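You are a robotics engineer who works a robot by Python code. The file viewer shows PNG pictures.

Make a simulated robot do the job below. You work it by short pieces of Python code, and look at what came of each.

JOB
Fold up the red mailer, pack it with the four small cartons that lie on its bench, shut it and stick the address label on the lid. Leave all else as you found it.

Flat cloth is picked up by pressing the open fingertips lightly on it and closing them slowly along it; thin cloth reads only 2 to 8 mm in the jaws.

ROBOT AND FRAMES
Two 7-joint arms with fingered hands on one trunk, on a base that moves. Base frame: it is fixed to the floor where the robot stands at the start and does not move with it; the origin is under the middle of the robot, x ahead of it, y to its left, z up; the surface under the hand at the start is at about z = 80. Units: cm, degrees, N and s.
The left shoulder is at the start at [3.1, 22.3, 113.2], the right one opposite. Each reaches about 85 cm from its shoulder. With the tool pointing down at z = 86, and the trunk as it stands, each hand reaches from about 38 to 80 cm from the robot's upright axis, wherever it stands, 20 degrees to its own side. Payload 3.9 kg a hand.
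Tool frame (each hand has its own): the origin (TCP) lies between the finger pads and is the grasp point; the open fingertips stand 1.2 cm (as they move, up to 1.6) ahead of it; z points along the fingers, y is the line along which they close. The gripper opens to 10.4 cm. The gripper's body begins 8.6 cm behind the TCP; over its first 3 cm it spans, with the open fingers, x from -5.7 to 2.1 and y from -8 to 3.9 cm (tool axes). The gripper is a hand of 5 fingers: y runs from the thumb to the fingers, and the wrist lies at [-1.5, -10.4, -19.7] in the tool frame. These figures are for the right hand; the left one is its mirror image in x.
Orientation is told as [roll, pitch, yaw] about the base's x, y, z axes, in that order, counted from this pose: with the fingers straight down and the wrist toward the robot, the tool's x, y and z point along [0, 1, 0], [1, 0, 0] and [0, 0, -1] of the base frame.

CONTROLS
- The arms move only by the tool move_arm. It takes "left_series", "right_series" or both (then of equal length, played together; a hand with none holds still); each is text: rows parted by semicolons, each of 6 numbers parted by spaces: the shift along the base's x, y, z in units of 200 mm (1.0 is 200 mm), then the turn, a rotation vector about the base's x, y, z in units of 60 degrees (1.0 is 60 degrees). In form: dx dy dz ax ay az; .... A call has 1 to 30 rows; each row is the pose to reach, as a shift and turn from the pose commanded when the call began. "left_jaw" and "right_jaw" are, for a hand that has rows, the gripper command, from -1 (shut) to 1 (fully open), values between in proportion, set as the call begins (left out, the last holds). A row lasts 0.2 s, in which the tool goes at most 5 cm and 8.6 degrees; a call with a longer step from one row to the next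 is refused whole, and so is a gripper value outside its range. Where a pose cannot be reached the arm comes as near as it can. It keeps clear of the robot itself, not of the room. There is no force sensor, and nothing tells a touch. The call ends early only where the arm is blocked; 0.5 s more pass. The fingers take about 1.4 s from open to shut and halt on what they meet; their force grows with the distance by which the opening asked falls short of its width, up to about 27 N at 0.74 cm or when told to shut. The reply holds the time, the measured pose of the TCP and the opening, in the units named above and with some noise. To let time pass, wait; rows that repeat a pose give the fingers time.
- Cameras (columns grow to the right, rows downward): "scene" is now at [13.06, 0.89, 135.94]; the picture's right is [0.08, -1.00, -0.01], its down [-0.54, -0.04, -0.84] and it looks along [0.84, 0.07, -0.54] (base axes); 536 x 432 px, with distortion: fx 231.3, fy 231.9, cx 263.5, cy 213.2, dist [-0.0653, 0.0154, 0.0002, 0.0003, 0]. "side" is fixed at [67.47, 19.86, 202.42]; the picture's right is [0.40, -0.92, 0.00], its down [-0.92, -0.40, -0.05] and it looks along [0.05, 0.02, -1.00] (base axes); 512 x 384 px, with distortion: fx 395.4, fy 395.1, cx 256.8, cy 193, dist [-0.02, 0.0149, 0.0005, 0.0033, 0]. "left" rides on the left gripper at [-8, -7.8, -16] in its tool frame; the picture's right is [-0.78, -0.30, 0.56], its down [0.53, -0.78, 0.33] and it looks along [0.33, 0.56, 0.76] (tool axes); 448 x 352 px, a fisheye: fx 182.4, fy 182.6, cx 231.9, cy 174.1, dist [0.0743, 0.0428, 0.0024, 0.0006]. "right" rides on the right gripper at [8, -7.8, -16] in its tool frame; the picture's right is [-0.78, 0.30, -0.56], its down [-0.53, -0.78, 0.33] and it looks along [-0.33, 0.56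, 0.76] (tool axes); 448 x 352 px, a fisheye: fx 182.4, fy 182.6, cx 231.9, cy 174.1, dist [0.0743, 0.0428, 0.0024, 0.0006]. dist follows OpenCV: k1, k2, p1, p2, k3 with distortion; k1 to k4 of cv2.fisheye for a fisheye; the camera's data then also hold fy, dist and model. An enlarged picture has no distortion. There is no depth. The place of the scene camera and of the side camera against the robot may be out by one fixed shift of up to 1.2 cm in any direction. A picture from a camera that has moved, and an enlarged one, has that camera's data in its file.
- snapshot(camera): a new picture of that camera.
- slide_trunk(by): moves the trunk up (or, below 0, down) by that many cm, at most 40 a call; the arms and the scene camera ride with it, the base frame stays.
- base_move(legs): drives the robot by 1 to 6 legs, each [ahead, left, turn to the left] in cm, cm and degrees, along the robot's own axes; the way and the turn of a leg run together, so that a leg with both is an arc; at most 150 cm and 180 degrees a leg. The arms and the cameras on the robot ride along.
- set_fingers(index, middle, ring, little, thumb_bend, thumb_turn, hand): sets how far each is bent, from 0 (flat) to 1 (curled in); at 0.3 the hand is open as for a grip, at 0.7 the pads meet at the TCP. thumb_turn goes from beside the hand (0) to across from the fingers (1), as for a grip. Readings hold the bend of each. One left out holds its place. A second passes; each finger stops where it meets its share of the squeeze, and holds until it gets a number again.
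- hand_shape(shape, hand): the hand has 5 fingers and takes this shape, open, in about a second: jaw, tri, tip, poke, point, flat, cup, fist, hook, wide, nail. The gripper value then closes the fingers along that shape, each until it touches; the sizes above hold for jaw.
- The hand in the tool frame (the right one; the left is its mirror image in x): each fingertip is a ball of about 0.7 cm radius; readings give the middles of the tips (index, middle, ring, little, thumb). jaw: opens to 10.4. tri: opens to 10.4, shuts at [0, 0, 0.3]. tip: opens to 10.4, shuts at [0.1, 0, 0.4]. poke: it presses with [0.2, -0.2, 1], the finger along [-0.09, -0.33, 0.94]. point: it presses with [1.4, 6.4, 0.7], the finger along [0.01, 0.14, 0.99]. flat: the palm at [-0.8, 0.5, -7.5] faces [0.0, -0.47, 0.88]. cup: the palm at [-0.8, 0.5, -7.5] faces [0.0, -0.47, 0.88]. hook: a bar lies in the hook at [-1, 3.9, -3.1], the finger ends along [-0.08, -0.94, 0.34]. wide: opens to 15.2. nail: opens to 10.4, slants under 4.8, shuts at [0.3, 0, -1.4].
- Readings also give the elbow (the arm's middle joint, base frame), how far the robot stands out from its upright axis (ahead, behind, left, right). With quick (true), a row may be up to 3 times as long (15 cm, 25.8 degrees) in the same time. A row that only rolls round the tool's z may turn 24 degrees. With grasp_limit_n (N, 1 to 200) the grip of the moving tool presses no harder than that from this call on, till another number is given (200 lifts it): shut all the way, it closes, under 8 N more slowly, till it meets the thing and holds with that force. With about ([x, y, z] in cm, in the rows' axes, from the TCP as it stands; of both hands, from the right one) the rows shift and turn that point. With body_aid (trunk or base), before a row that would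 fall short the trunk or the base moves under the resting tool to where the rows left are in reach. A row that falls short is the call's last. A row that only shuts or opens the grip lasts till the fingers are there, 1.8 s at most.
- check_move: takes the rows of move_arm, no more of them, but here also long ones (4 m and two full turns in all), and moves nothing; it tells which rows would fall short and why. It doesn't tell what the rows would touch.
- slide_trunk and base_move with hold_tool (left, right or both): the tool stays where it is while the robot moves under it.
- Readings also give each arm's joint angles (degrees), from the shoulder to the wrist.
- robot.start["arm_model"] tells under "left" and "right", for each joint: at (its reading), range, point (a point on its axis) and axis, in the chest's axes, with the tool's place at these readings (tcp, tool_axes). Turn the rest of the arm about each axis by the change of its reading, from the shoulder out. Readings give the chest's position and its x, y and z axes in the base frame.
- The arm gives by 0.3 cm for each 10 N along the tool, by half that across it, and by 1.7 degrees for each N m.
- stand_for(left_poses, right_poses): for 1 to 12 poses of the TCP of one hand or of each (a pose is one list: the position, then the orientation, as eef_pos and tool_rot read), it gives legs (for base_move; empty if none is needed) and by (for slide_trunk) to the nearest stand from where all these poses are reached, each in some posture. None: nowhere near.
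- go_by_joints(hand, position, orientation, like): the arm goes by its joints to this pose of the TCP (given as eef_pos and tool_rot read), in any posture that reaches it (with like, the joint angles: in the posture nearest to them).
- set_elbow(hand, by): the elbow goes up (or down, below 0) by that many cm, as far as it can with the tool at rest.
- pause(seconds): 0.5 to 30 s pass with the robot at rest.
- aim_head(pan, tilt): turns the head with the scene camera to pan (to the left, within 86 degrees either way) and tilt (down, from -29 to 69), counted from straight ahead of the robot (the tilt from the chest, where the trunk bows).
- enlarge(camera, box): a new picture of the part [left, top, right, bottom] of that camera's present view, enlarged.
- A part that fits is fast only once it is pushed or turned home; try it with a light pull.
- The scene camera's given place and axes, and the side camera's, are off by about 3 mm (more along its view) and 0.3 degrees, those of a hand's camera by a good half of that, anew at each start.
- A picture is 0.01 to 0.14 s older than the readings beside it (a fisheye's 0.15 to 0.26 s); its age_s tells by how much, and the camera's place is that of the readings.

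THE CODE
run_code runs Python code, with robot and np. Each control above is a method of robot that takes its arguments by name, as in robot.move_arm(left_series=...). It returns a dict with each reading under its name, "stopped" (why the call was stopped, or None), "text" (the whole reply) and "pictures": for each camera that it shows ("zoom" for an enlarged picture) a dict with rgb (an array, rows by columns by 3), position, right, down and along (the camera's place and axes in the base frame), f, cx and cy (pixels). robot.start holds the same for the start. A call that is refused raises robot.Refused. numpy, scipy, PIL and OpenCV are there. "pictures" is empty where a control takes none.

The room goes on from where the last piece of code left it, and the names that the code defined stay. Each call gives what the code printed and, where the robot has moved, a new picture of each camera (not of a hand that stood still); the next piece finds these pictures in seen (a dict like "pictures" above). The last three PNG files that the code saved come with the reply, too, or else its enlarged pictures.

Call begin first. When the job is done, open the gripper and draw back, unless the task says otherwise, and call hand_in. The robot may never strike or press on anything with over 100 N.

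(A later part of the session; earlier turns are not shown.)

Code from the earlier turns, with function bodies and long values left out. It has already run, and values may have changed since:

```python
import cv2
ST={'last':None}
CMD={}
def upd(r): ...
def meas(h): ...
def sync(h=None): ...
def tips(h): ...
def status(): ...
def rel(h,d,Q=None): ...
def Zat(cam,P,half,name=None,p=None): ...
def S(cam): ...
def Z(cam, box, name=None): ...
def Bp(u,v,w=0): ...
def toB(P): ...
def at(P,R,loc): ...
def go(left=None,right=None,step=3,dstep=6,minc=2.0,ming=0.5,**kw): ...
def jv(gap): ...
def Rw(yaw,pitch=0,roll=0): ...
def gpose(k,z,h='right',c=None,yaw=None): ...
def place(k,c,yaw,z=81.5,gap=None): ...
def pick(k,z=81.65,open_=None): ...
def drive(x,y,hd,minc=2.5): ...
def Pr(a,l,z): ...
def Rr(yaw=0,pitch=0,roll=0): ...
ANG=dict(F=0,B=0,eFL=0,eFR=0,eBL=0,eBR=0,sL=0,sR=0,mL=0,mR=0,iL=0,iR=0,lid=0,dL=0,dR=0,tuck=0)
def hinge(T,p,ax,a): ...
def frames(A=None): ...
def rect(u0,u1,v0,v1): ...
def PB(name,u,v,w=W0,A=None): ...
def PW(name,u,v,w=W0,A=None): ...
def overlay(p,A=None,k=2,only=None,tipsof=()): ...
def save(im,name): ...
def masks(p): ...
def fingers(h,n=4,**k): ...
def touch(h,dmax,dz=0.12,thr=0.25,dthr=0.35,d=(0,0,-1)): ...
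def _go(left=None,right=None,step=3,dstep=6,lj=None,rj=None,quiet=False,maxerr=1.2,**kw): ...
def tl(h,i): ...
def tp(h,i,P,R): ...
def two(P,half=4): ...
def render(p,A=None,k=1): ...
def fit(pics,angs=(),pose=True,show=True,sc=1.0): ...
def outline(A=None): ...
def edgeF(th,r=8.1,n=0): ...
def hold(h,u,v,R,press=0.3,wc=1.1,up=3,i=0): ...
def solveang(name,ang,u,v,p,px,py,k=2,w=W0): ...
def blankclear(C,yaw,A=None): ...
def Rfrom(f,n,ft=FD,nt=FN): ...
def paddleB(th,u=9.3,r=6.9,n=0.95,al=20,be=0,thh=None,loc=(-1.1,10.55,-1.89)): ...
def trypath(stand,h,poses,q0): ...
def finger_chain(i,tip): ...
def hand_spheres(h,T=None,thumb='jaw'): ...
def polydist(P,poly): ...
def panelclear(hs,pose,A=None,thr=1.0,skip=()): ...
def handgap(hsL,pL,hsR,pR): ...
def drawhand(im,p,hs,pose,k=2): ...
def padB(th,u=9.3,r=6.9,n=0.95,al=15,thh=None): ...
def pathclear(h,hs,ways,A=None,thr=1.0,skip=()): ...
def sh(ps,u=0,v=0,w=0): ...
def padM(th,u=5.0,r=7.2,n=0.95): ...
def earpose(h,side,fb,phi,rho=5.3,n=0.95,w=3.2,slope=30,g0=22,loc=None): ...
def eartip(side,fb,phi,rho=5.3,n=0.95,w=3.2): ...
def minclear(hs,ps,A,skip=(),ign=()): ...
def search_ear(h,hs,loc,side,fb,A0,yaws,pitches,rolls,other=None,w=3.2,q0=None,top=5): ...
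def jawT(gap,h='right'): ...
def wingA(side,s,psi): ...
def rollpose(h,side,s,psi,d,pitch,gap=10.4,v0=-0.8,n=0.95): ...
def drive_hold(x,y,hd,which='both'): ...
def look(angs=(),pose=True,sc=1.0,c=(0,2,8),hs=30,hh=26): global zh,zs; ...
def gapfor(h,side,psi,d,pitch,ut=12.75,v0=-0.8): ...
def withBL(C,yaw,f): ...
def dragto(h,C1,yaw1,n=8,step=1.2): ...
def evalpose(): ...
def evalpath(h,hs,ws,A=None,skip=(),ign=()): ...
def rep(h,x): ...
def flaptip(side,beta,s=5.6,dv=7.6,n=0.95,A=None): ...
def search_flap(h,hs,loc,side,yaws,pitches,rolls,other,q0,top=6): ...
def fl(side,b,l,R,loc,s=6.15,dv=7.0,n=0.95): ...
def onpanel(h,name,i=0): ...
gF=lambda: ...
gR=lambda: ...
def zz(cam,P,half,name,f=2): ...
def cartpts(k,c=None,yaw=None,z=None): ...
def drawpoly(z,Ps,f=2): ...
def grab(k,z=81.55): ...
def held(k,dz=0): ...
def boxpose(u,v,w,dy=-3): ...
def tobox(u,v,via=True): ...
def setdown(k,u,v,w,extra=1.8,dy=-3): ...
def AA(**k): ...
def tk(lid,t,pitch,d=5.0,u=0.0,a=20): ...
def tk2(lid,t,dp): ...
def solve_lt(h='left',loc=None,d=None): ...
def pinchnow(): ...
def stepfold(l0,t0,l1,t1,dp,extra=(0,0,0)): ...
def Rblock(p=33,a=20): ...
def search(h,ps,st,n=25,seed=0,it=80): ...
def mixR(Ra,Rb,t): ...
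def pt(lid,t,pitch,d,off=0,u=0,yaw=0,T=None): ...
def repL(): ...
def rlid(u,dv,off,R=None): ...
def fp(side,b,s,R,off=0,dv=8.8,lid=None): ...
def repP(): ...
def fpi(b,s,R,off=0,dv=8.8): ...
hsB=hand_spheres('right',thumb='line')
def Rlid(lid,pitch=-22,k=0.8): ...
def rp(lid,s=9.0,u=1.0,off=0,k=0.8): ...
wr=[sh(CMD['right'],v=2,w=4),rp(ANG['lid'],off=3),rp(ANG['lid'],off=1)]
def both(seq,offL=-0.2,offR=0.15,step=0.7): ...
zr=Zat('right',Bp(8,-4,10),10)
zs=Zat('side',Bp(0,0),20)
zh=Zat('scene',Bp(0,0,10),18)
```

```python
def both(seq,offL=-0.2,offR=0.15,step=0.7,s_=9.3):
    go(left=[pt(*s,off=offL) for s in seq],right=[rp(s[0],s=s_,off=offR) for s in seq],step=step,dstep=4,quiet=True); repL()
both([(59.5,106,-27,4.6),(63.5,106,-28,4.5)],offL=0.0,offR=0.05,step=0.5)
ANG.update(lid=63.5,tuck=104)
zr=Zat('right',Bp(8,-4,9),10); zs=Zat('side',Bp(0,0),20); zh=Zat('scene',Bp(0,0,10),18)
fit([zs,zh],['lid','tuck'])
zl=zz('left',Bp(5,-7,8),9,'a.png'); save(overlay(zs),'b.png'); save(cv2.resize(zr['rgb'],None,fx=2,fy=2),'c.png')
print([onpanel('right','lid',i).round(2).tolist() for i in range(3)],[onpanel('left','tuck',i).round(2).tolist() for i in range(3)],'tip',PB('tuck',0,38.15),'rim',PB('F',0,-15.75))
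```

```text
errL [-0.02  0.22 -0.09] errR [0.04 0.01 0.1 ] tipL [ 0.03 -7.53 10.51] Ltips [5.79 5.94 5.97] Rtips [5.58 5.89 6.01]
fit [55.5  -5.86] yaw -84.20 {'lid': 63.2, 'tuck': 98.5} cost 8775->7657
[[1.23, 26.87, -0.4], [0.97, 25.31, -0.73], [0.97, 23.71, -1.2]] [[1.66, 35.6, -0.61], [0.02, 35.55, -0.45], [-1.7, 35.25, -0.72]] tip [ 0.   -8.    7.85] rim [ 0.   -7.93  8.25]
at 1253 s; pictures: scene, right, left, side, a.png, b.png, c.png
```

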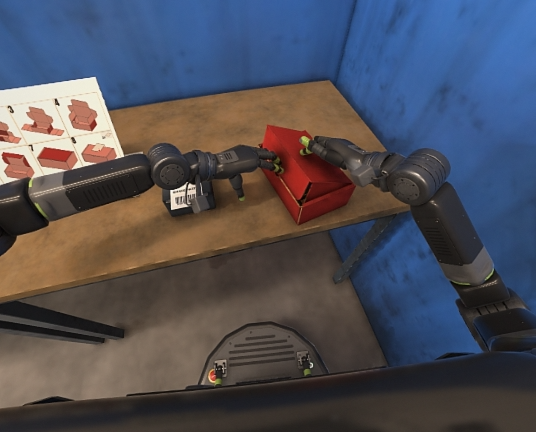

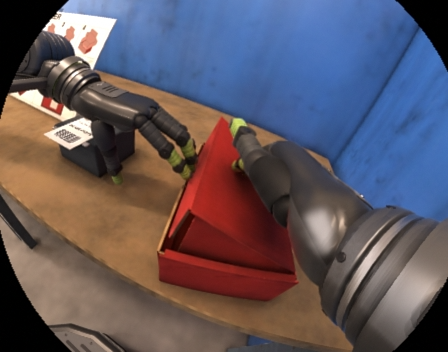

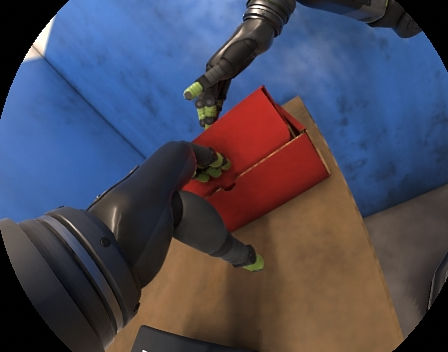

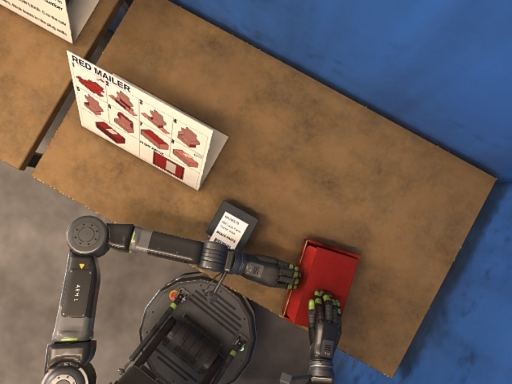

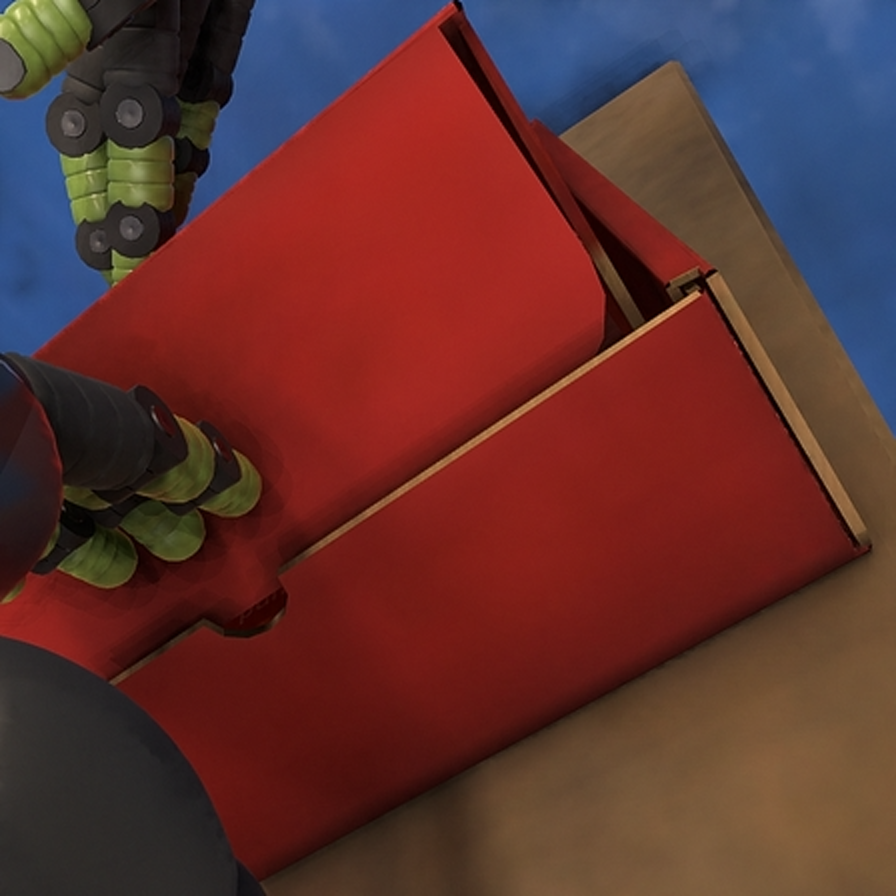

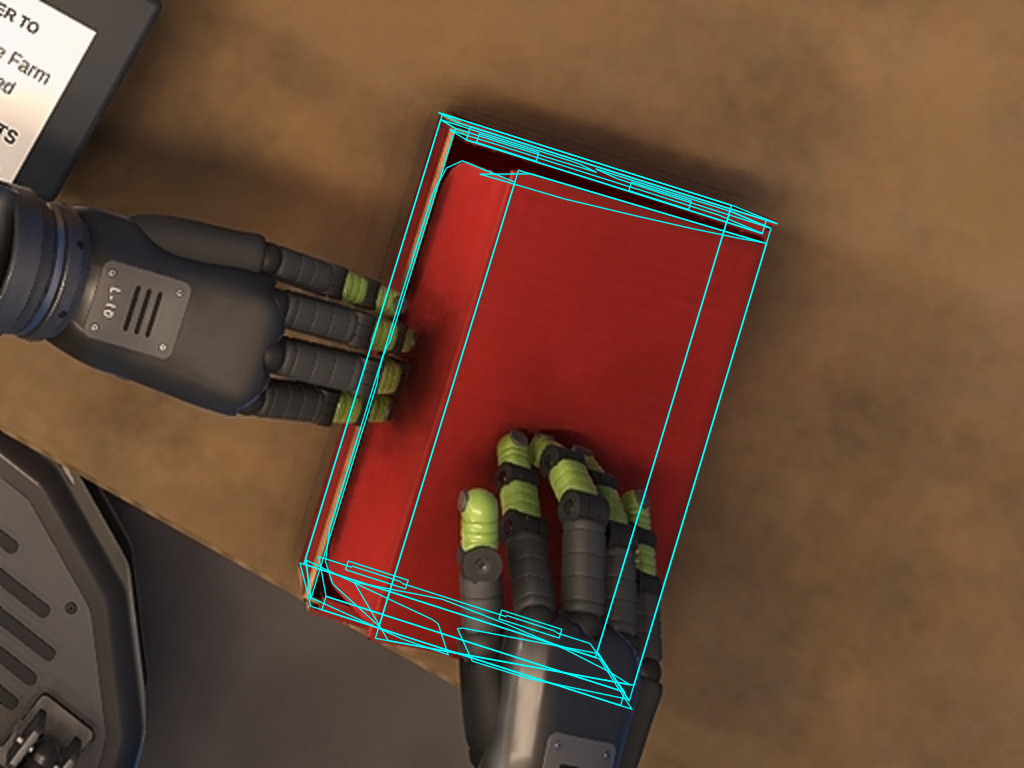

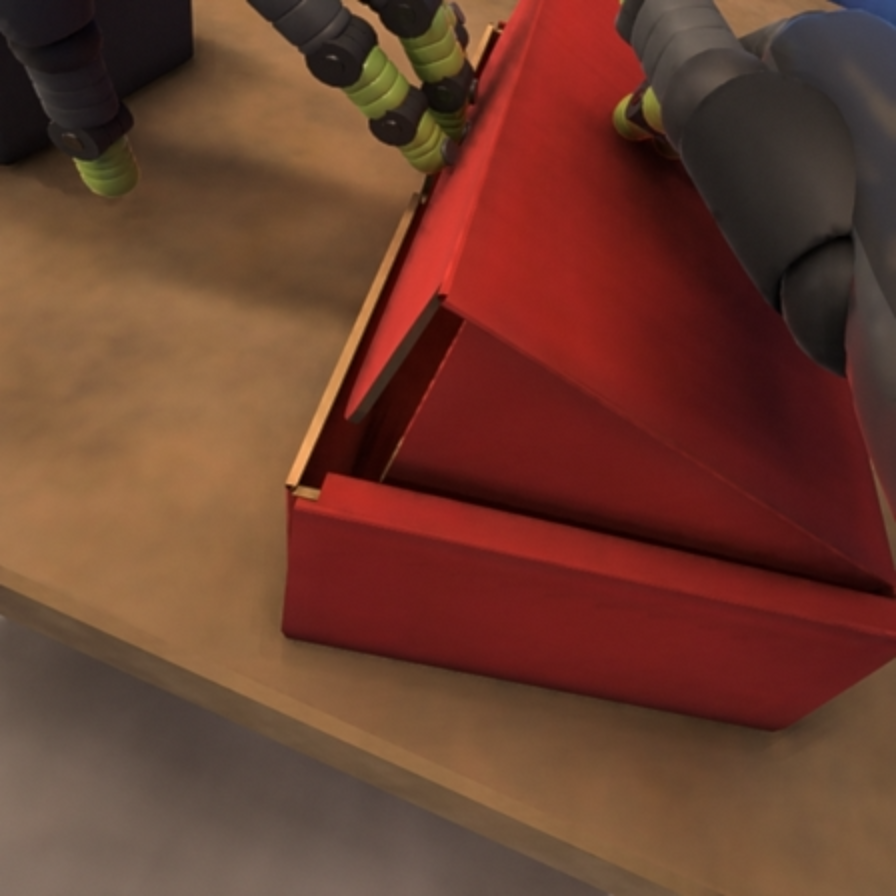

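```python
go(left=pt(66.5,103,-29,4.55,off=0.1),right=rp(67.5,s=9.5,off=0.05),step=0.5,dstep=4,quiet=True); repL()
go(left=sh(CMD['left'],v=-0.5,w=0.1),right=rp(70,s=9.5,off=0.05),step=0.4,dstep=4,quiet=True); repL()
go(left=sh(CMD['left'],v=-2.5,w=2),right=rp(74,s=9.5,off=0.05),step=1,dstep=4,quiet=True); repL()
go(right=[rp(77,s=9.5,off=0.05),rp(81,s=9.5,off=0.05)],step=0.5,dstep=4,quiet=True); repL()
ANG.update(lid=80,tuck=93)
zr=Zat('right',Bp(8,-3,8),10); zs=Zat('side',Bp(0,0),20); zh=Zat('scene',Bp(0,0,8),18)
fit([zs,zh],['lid'])
zl=zz('left',Bp(3,-7,8),12,'a.png'); save(overlay(zh),'b.png'); save(cv2.resize(zr['rgb'],None,fx=2,fy=2),'c.png')
print([onpanel('right','lid',i).round(2).tolist() for i in range(3)])
```

```text
errL [0.08 0.24 0.02] errR [0.15 0.12 0.19] tipL [-0.01 -7.95 10.  ] Ltips [5.79 6.02 5.97] Rtips [5.65 5.81 6.01]
errL [0.02 0.16 0.09] errR [0.01 0.09 0.17] tipL [-0.08 -8.38 10.07] Ltips [5.79 5.96 5.97] Rtips [6.06 5.98 6.01]
errL [-0.06  0.06 -0.21] errR [-0.01  0.17  0.15] tipL [  0.01 -10.78  11.77] Ltips [5.79 5.96 5.97] Rtips [5.94 5.82 6.01]
errL [-0.05  0.07 -0.2 ] errR [-0.11  0.22  0.24] tipL [  0.   -10.79  11.78] Ltips [5.79 5.96 5.97] Rtips [5.79 5.82 6.01]
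fit [55.46 -5.66] yaw -85.07 {'lid': 78.8} cost 8012->6681
[[1.23, 26.94, -0.54], [1.17, 25.4, -0.63], [1.08, 23.7, -1.08]]
at 1258 s; pictures: scene, right, left, side, a.png, b.png, c.png
```

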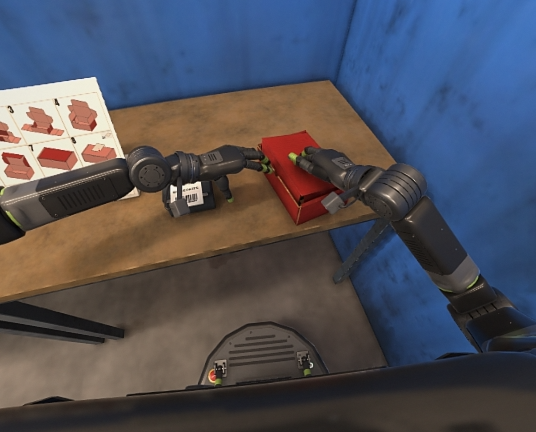

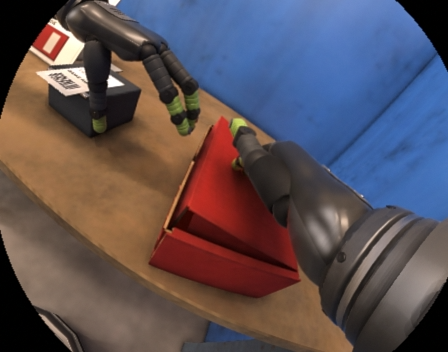

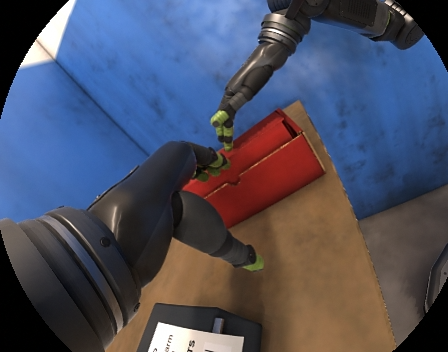

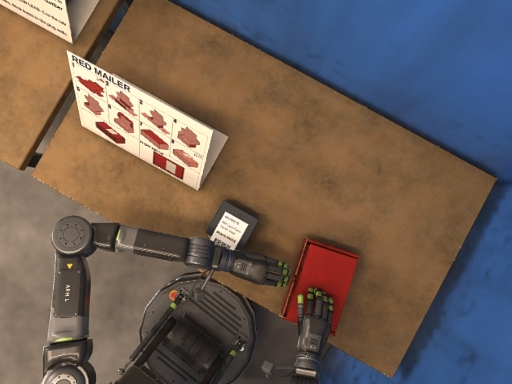

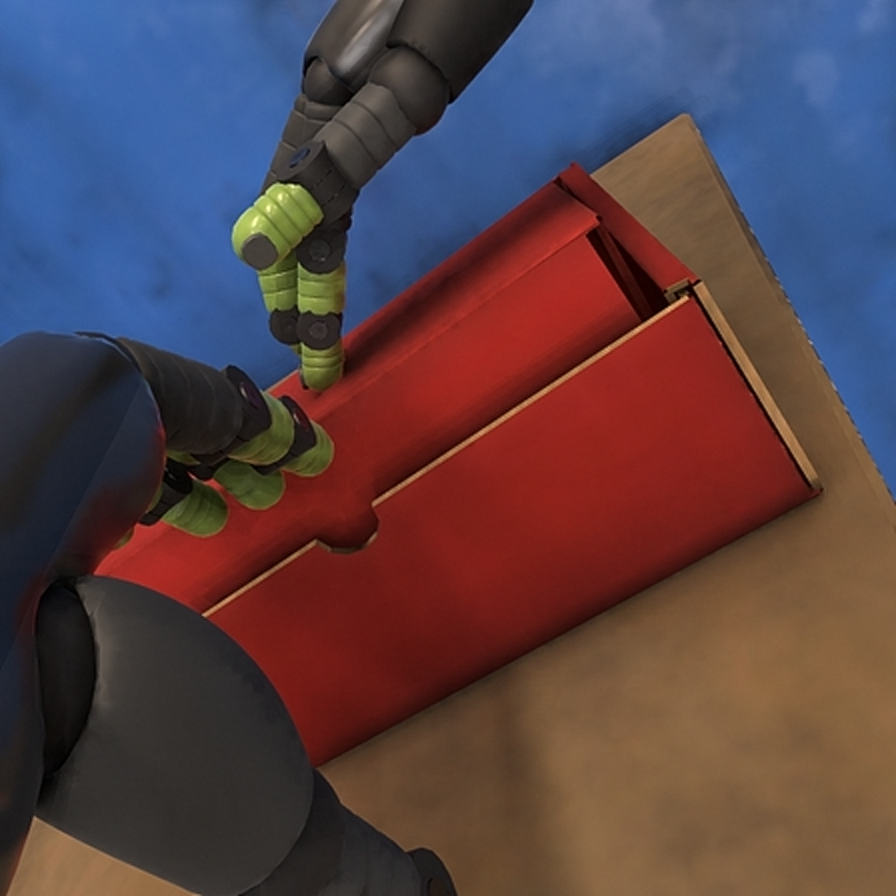

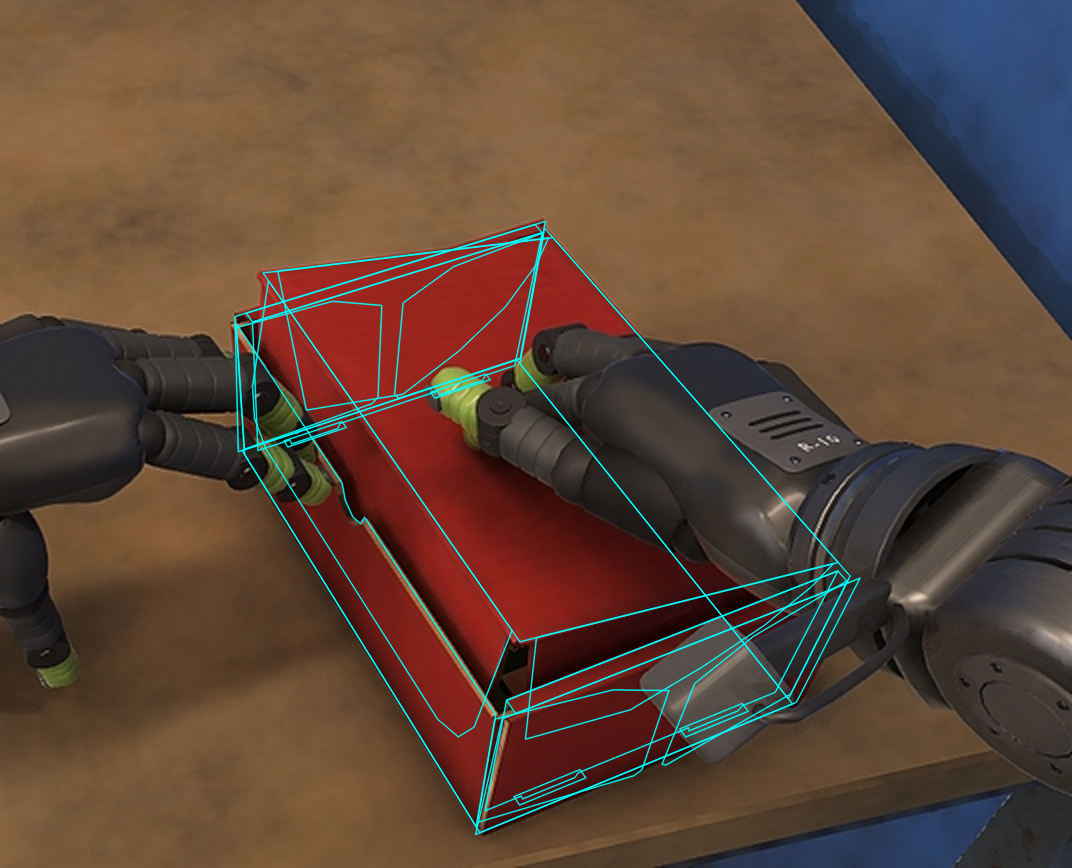

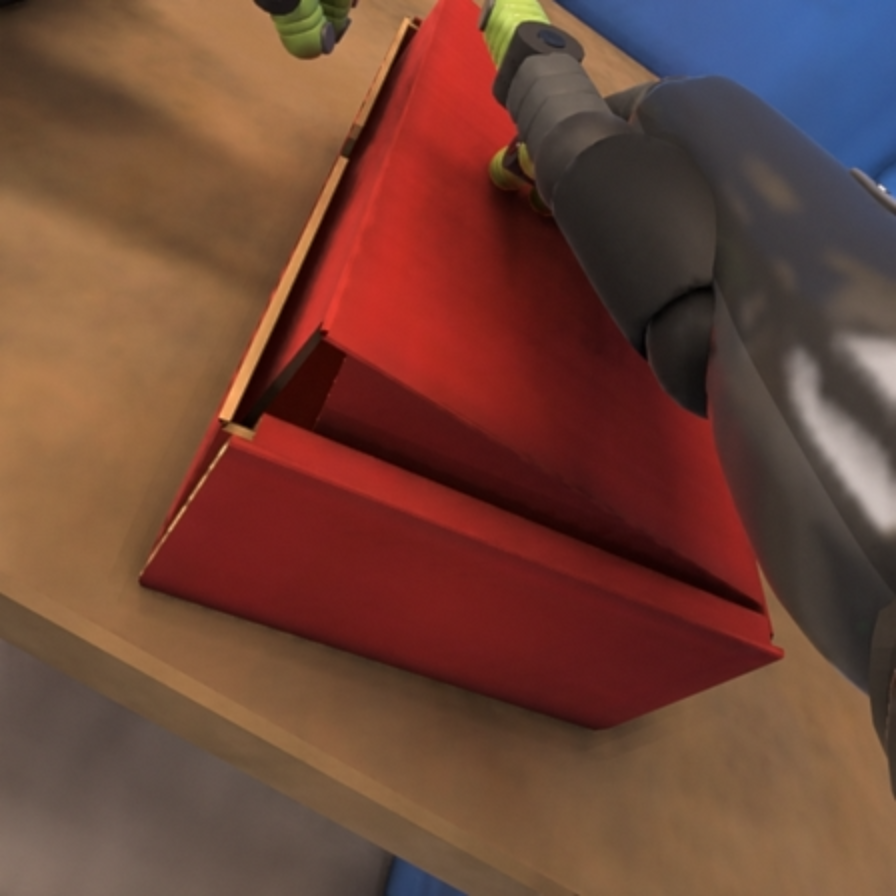

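```python
for l in (84,87,89.5,91):
    go(right=rp(l,s=9.7,off=0.0),step=0.4,dstep=4,quiet=True)
    e=meas('right')[0]-CMD['right'][0]; print(l,'err',e,toB(tips('right'))[:3,2],np.array(ST['last']['right_fingertips'])[:3,1])
    if e[2]>0.65: break
ANG.update(lid=89,tuck=88)
zr=Zat('right',Bp(8,-3,8),10); zs=Zat('side',Bp(0,0),18); zh=Zat('scene',Bp(0,0,6),16)
zl=zz('left',Bp(3,-7,6),13,'a.png'); save(cv2.resize(zh['rgb'],None,fx=2,fy=2),'b.png'); save(cv2.resize(zr['rgb'],None,fx=2,fy=2),'c.png')
```

```text
84 err [-0.04  0.05  0.09] [10.26 10.27 10.37] [5.64 6.05 6.01]
87 err [-0.02  0.21  0.01] [9.81 9.76 9.91] [5.93 5.92 6.01]
89.5 err [-0.04  0.15  0.08] [9.39 9.4  9.6 ] [5.93 6.01 6.01]
91 err [0.12 0.15 0.04] [8.77 8.91 9.33] [5.51 5.8  6.01]
at 1262 s; pictures: scene, right, side, a.png, b.png, c.png
```

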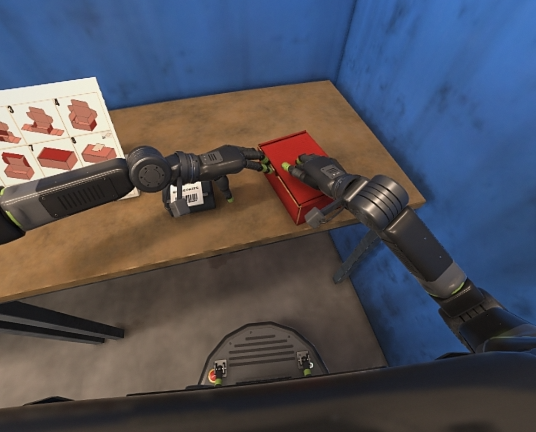

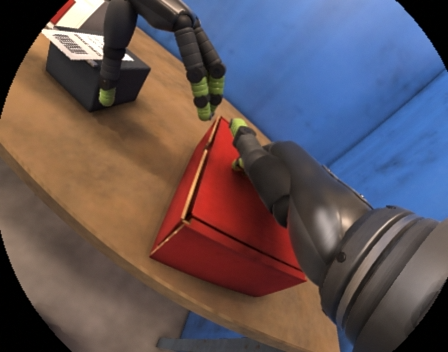

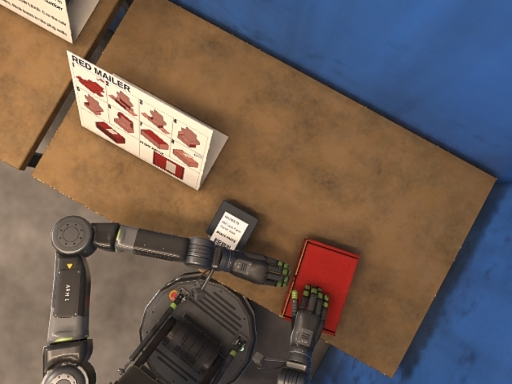

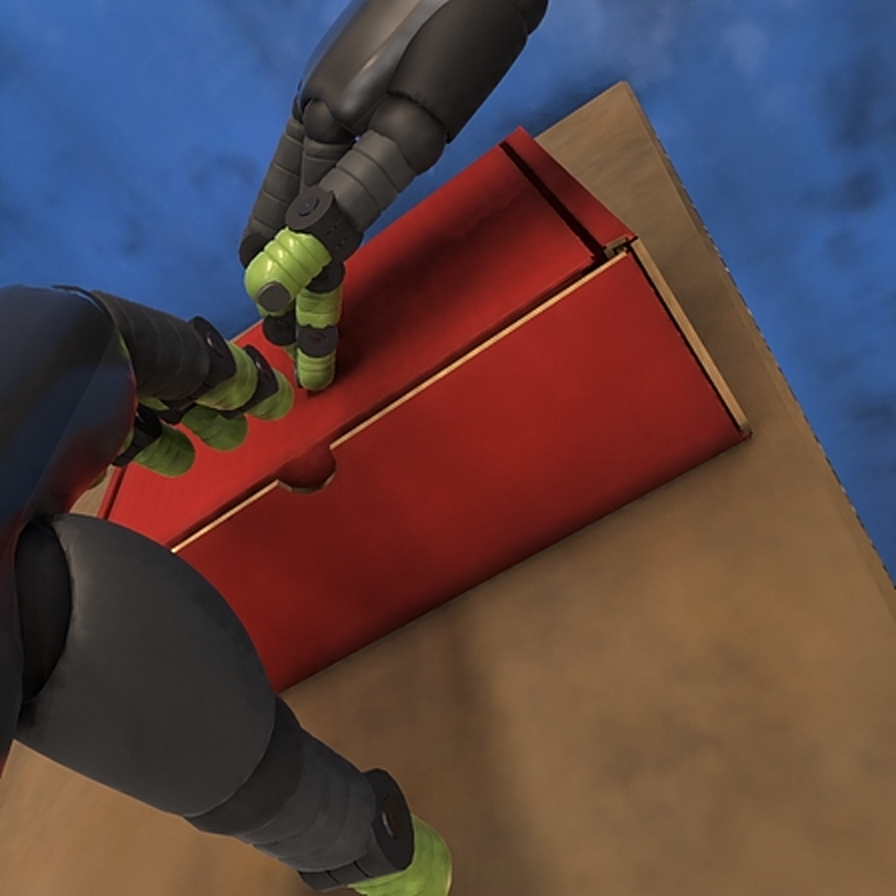

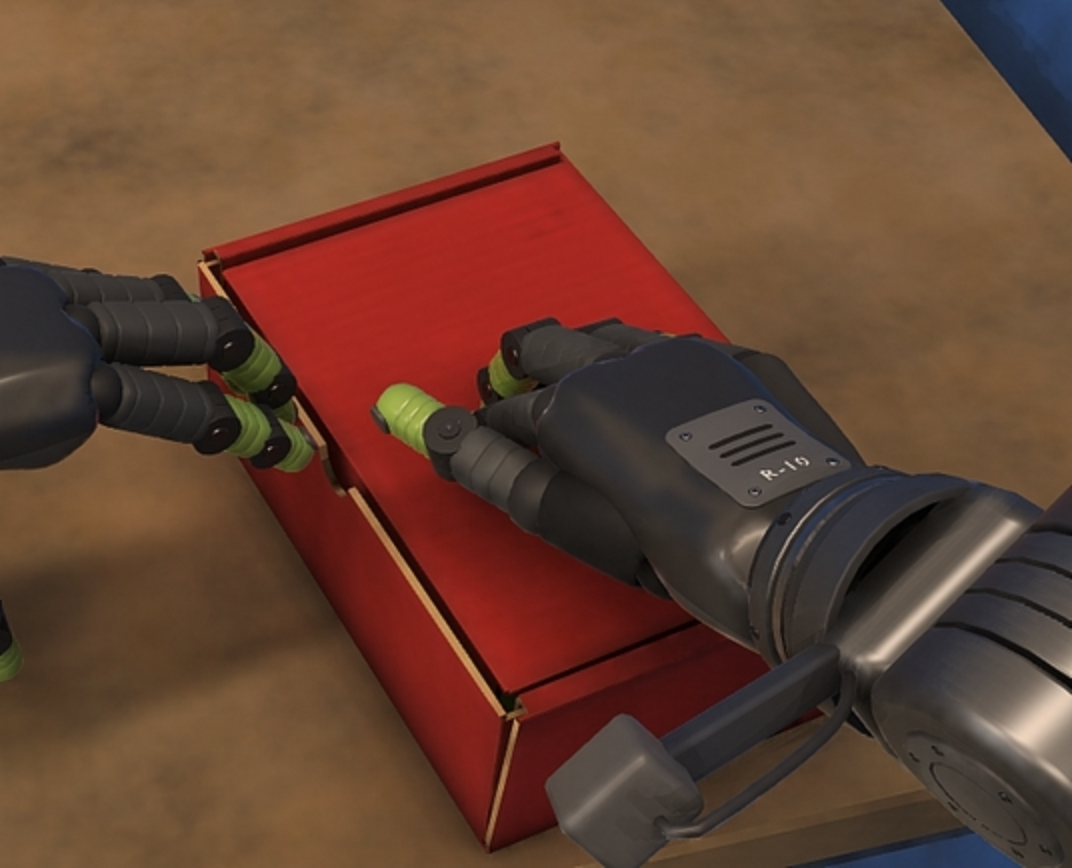

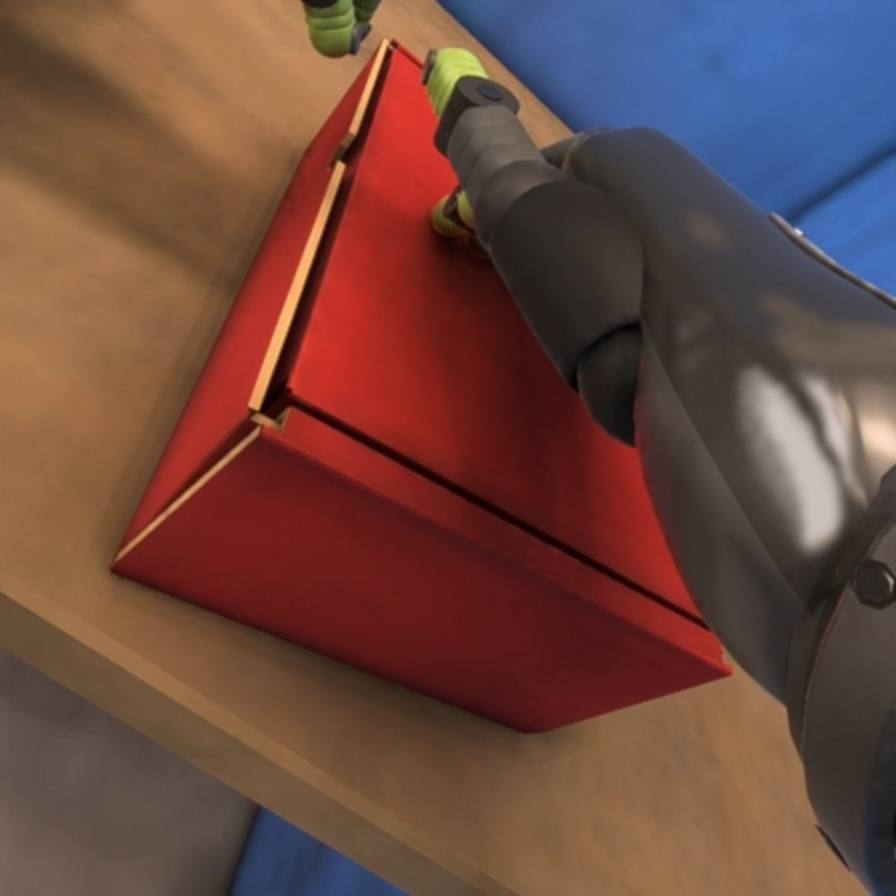

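```python
upd(robot.pause(seconds=30)); print(meas('right')[0]-CMD['right'][0],toB(tips('right'))[:3,2])
go(right=[rel('right',(0,0,1.0)),rel('right',(0,0,4))],step=0.7,quiet=True)
upd(robot.pause(seconds=3))
zr=Zat('right',Bp(8,-3,7),10); zs=Zat('side',Bp(0,0),18); zh=Zat('scene',Bp(0,0,6),16)
zl=zz('left',Bp(3,-7,6),13,'a.png'); save(cv2.resize(zh['rgb'],None,fx=2,fy=2),'b.png'); save(cv2.resize(zr['rgb'],None,fx=2,fy=2),'c.png')
```

```text
[ 0.12  0.14 -0.  ] [8.96 8.96 9.28]
at 1297 s; pictures: scene, right, side, a.png, b.png, c.png
```

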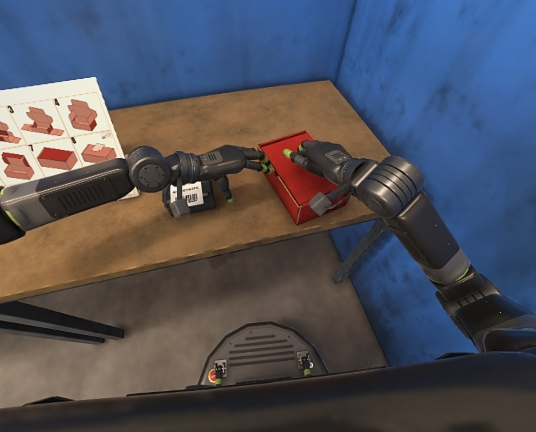

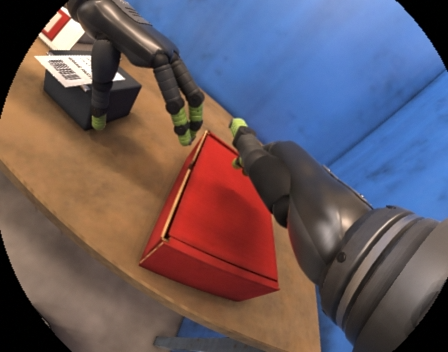

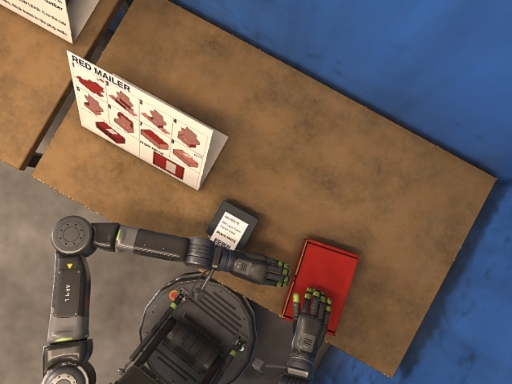

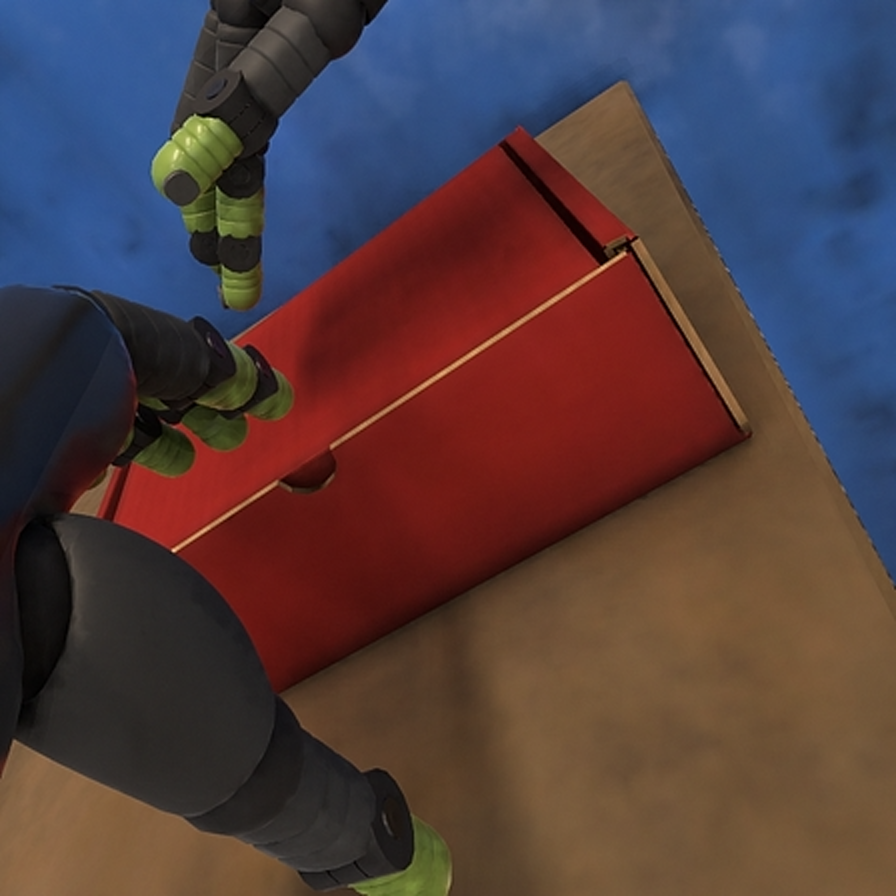

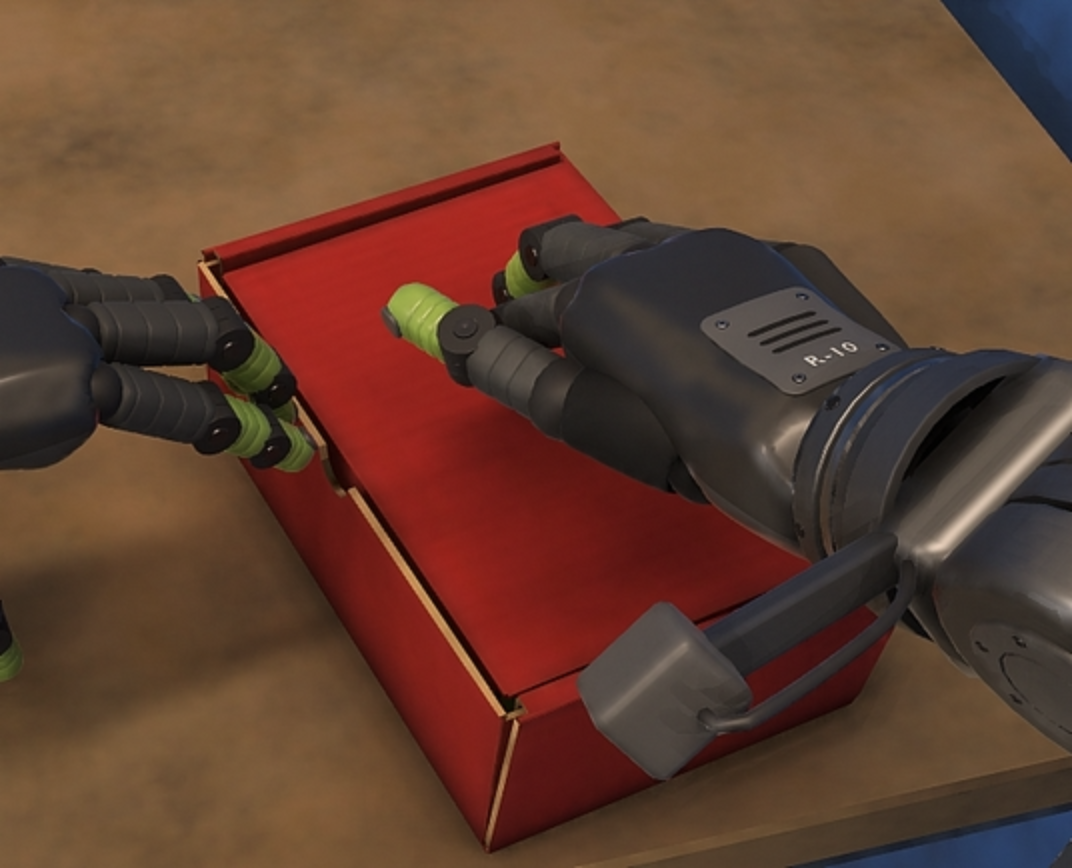

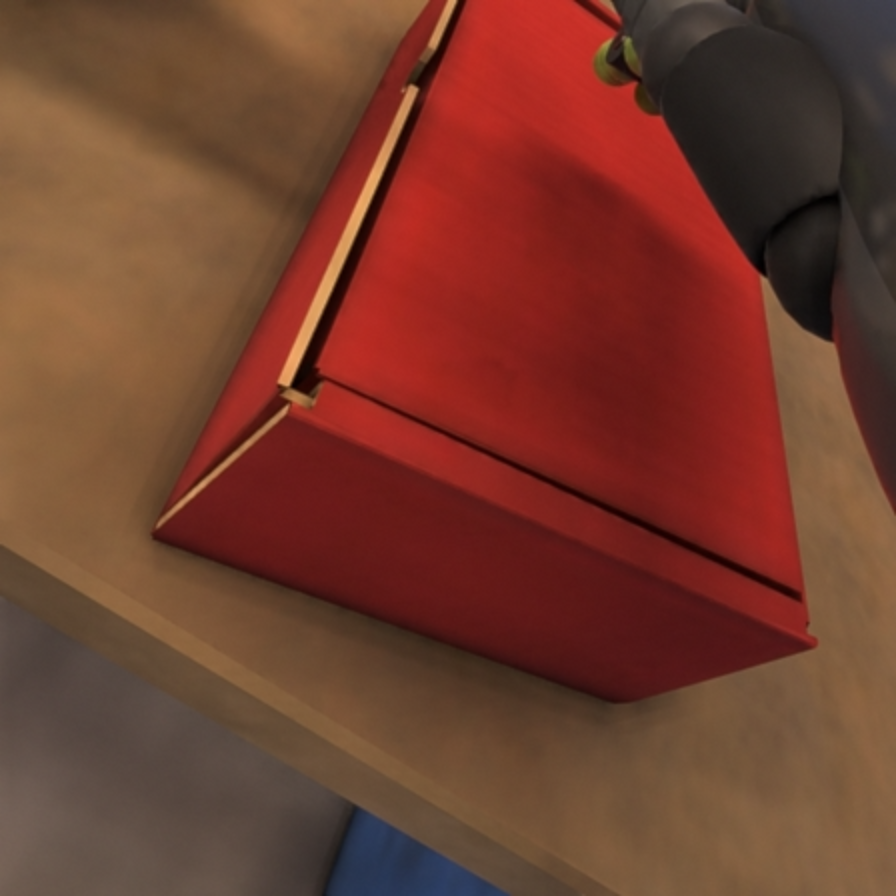

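```python
sync()
go(left=[rel('left',(0,0,10)),(np.array([42,14,108.]),Rw(-50,-15))],quiet=True)
go(right=[rel('right',(0,0,2)),(np.array([47,-18,96.]),CMD['right'][1])],quiet=True)
status()
ANG.update(lid=91,tuck=87,F=87.5,B=90)
look((),c=(0,0,6),hs=20,hh=18)
r=upd(robot.aim_head(pan=48,tilt=42))
s=S('scene'); save(s['rgb'],'c.png')
```

```text
left pos [ 42.14  13.81 108.12] rpy [  0.1 -14.7 -50.2] gap 10.15 q [112  37 -79 138  67 -74  72] elb [ 46.  55. 122.] err [ 0.14 -0.19  0.12] 0.4deg
right pos [ 46.71 -18.19  96.04] rpy [ -0.9 -21.9   5.4] gap 4.67 q [ 19  54   1 126  55 -65  13] elb [  5. -28.  95.] err [-0.29 -0.19  0.04] 0.1deg
base [7.47, 22.34, -14.3] chest [6.65, 22.26, 113.15] t 1301.5 stopped None
fit [55.43 -5.7 ] yaw -85.01 {} cost 5007->4814
at 1303 s; pictures: scene, right, left, side, a.png, b.png, c.png
```

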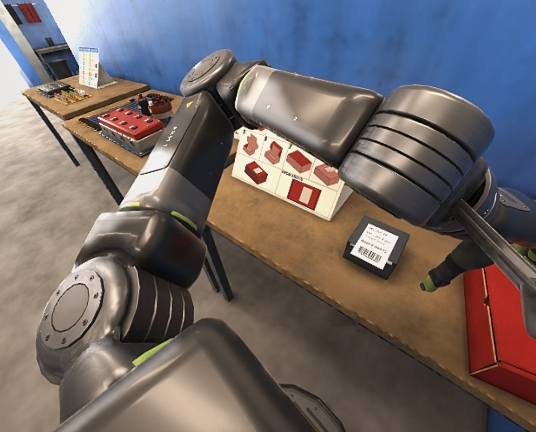

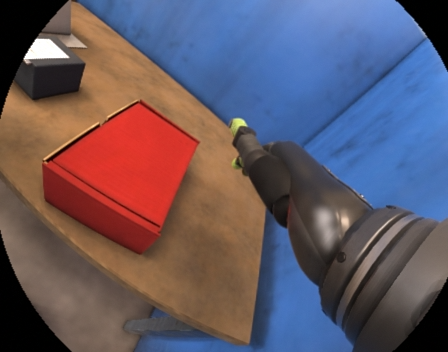

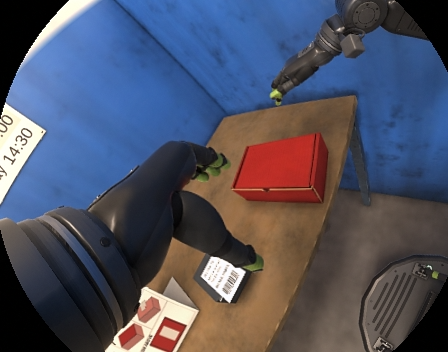

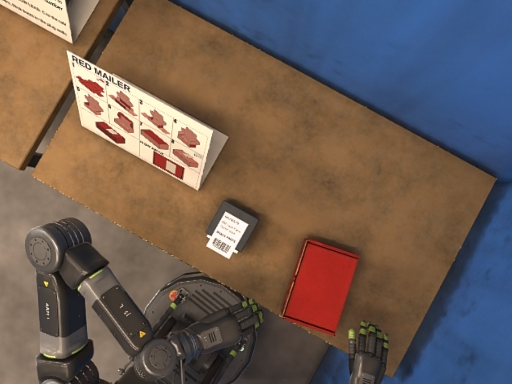

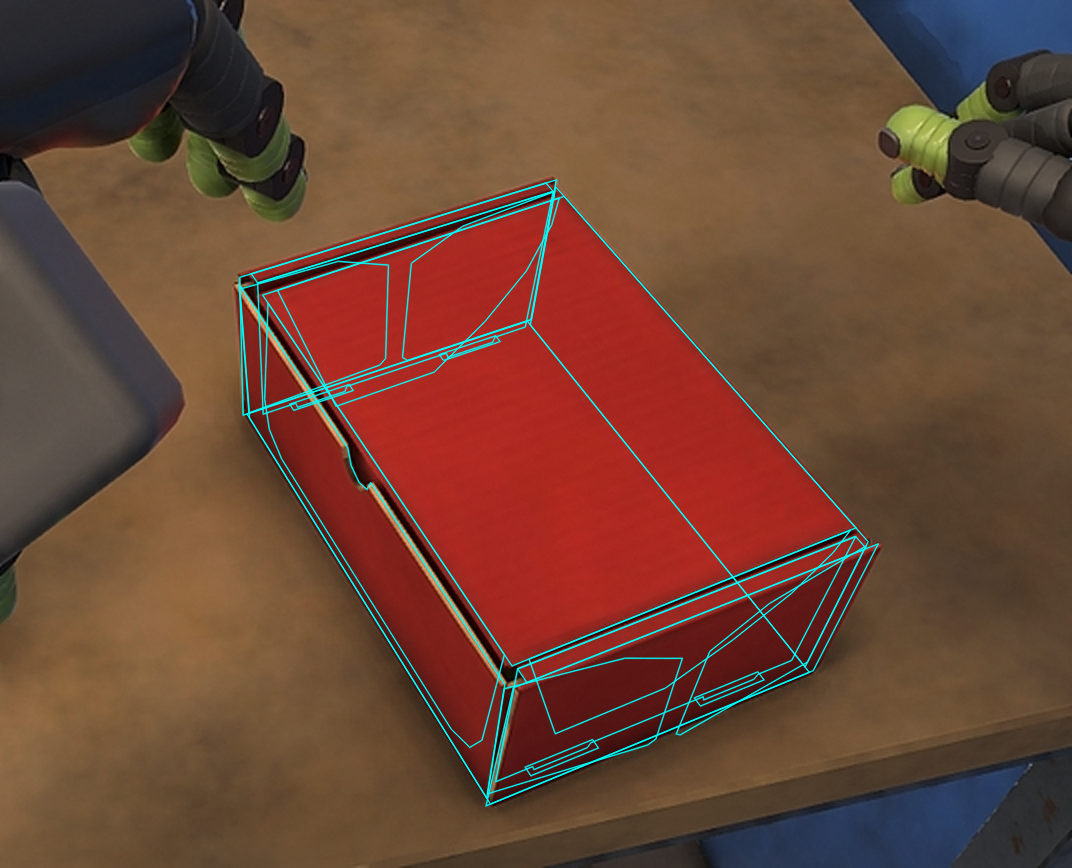

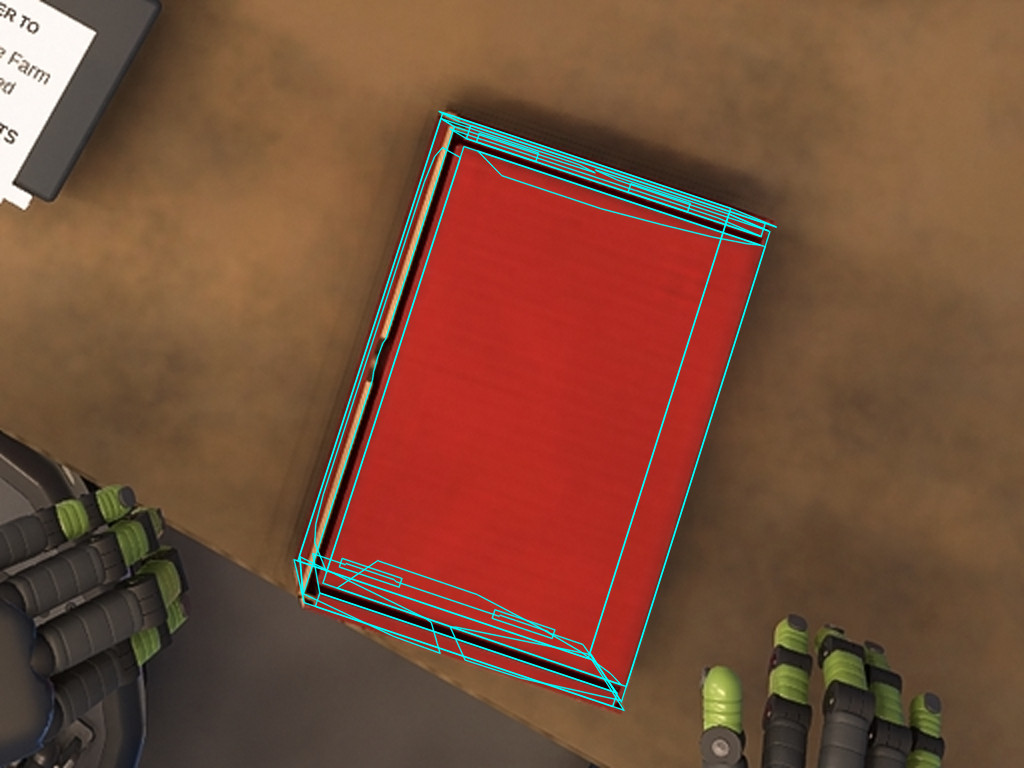

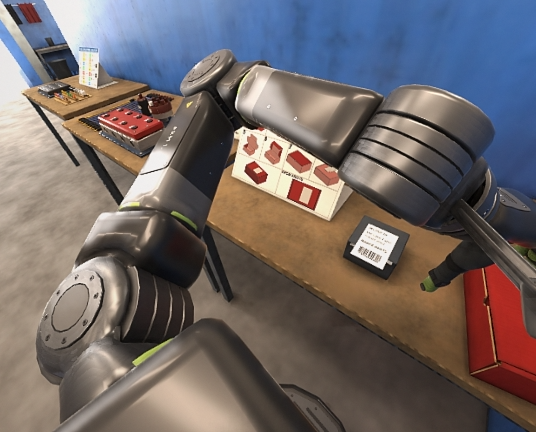

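```python
z1=Z('scene',[235,140,345,225]); save(cv2.resize(z1['rgb'],None,fx=2,fy=2,interpolation=cv2.INTER_CUBIC),'a.png')
zD1=zz('scene',np.array([58,25,86.]),9,'b.png')
zD2=zz('side',np.array([58,25,86.]),9,'c.png')
```

```text
at 1303 s; pictures: a.png, b.png, c.png
```

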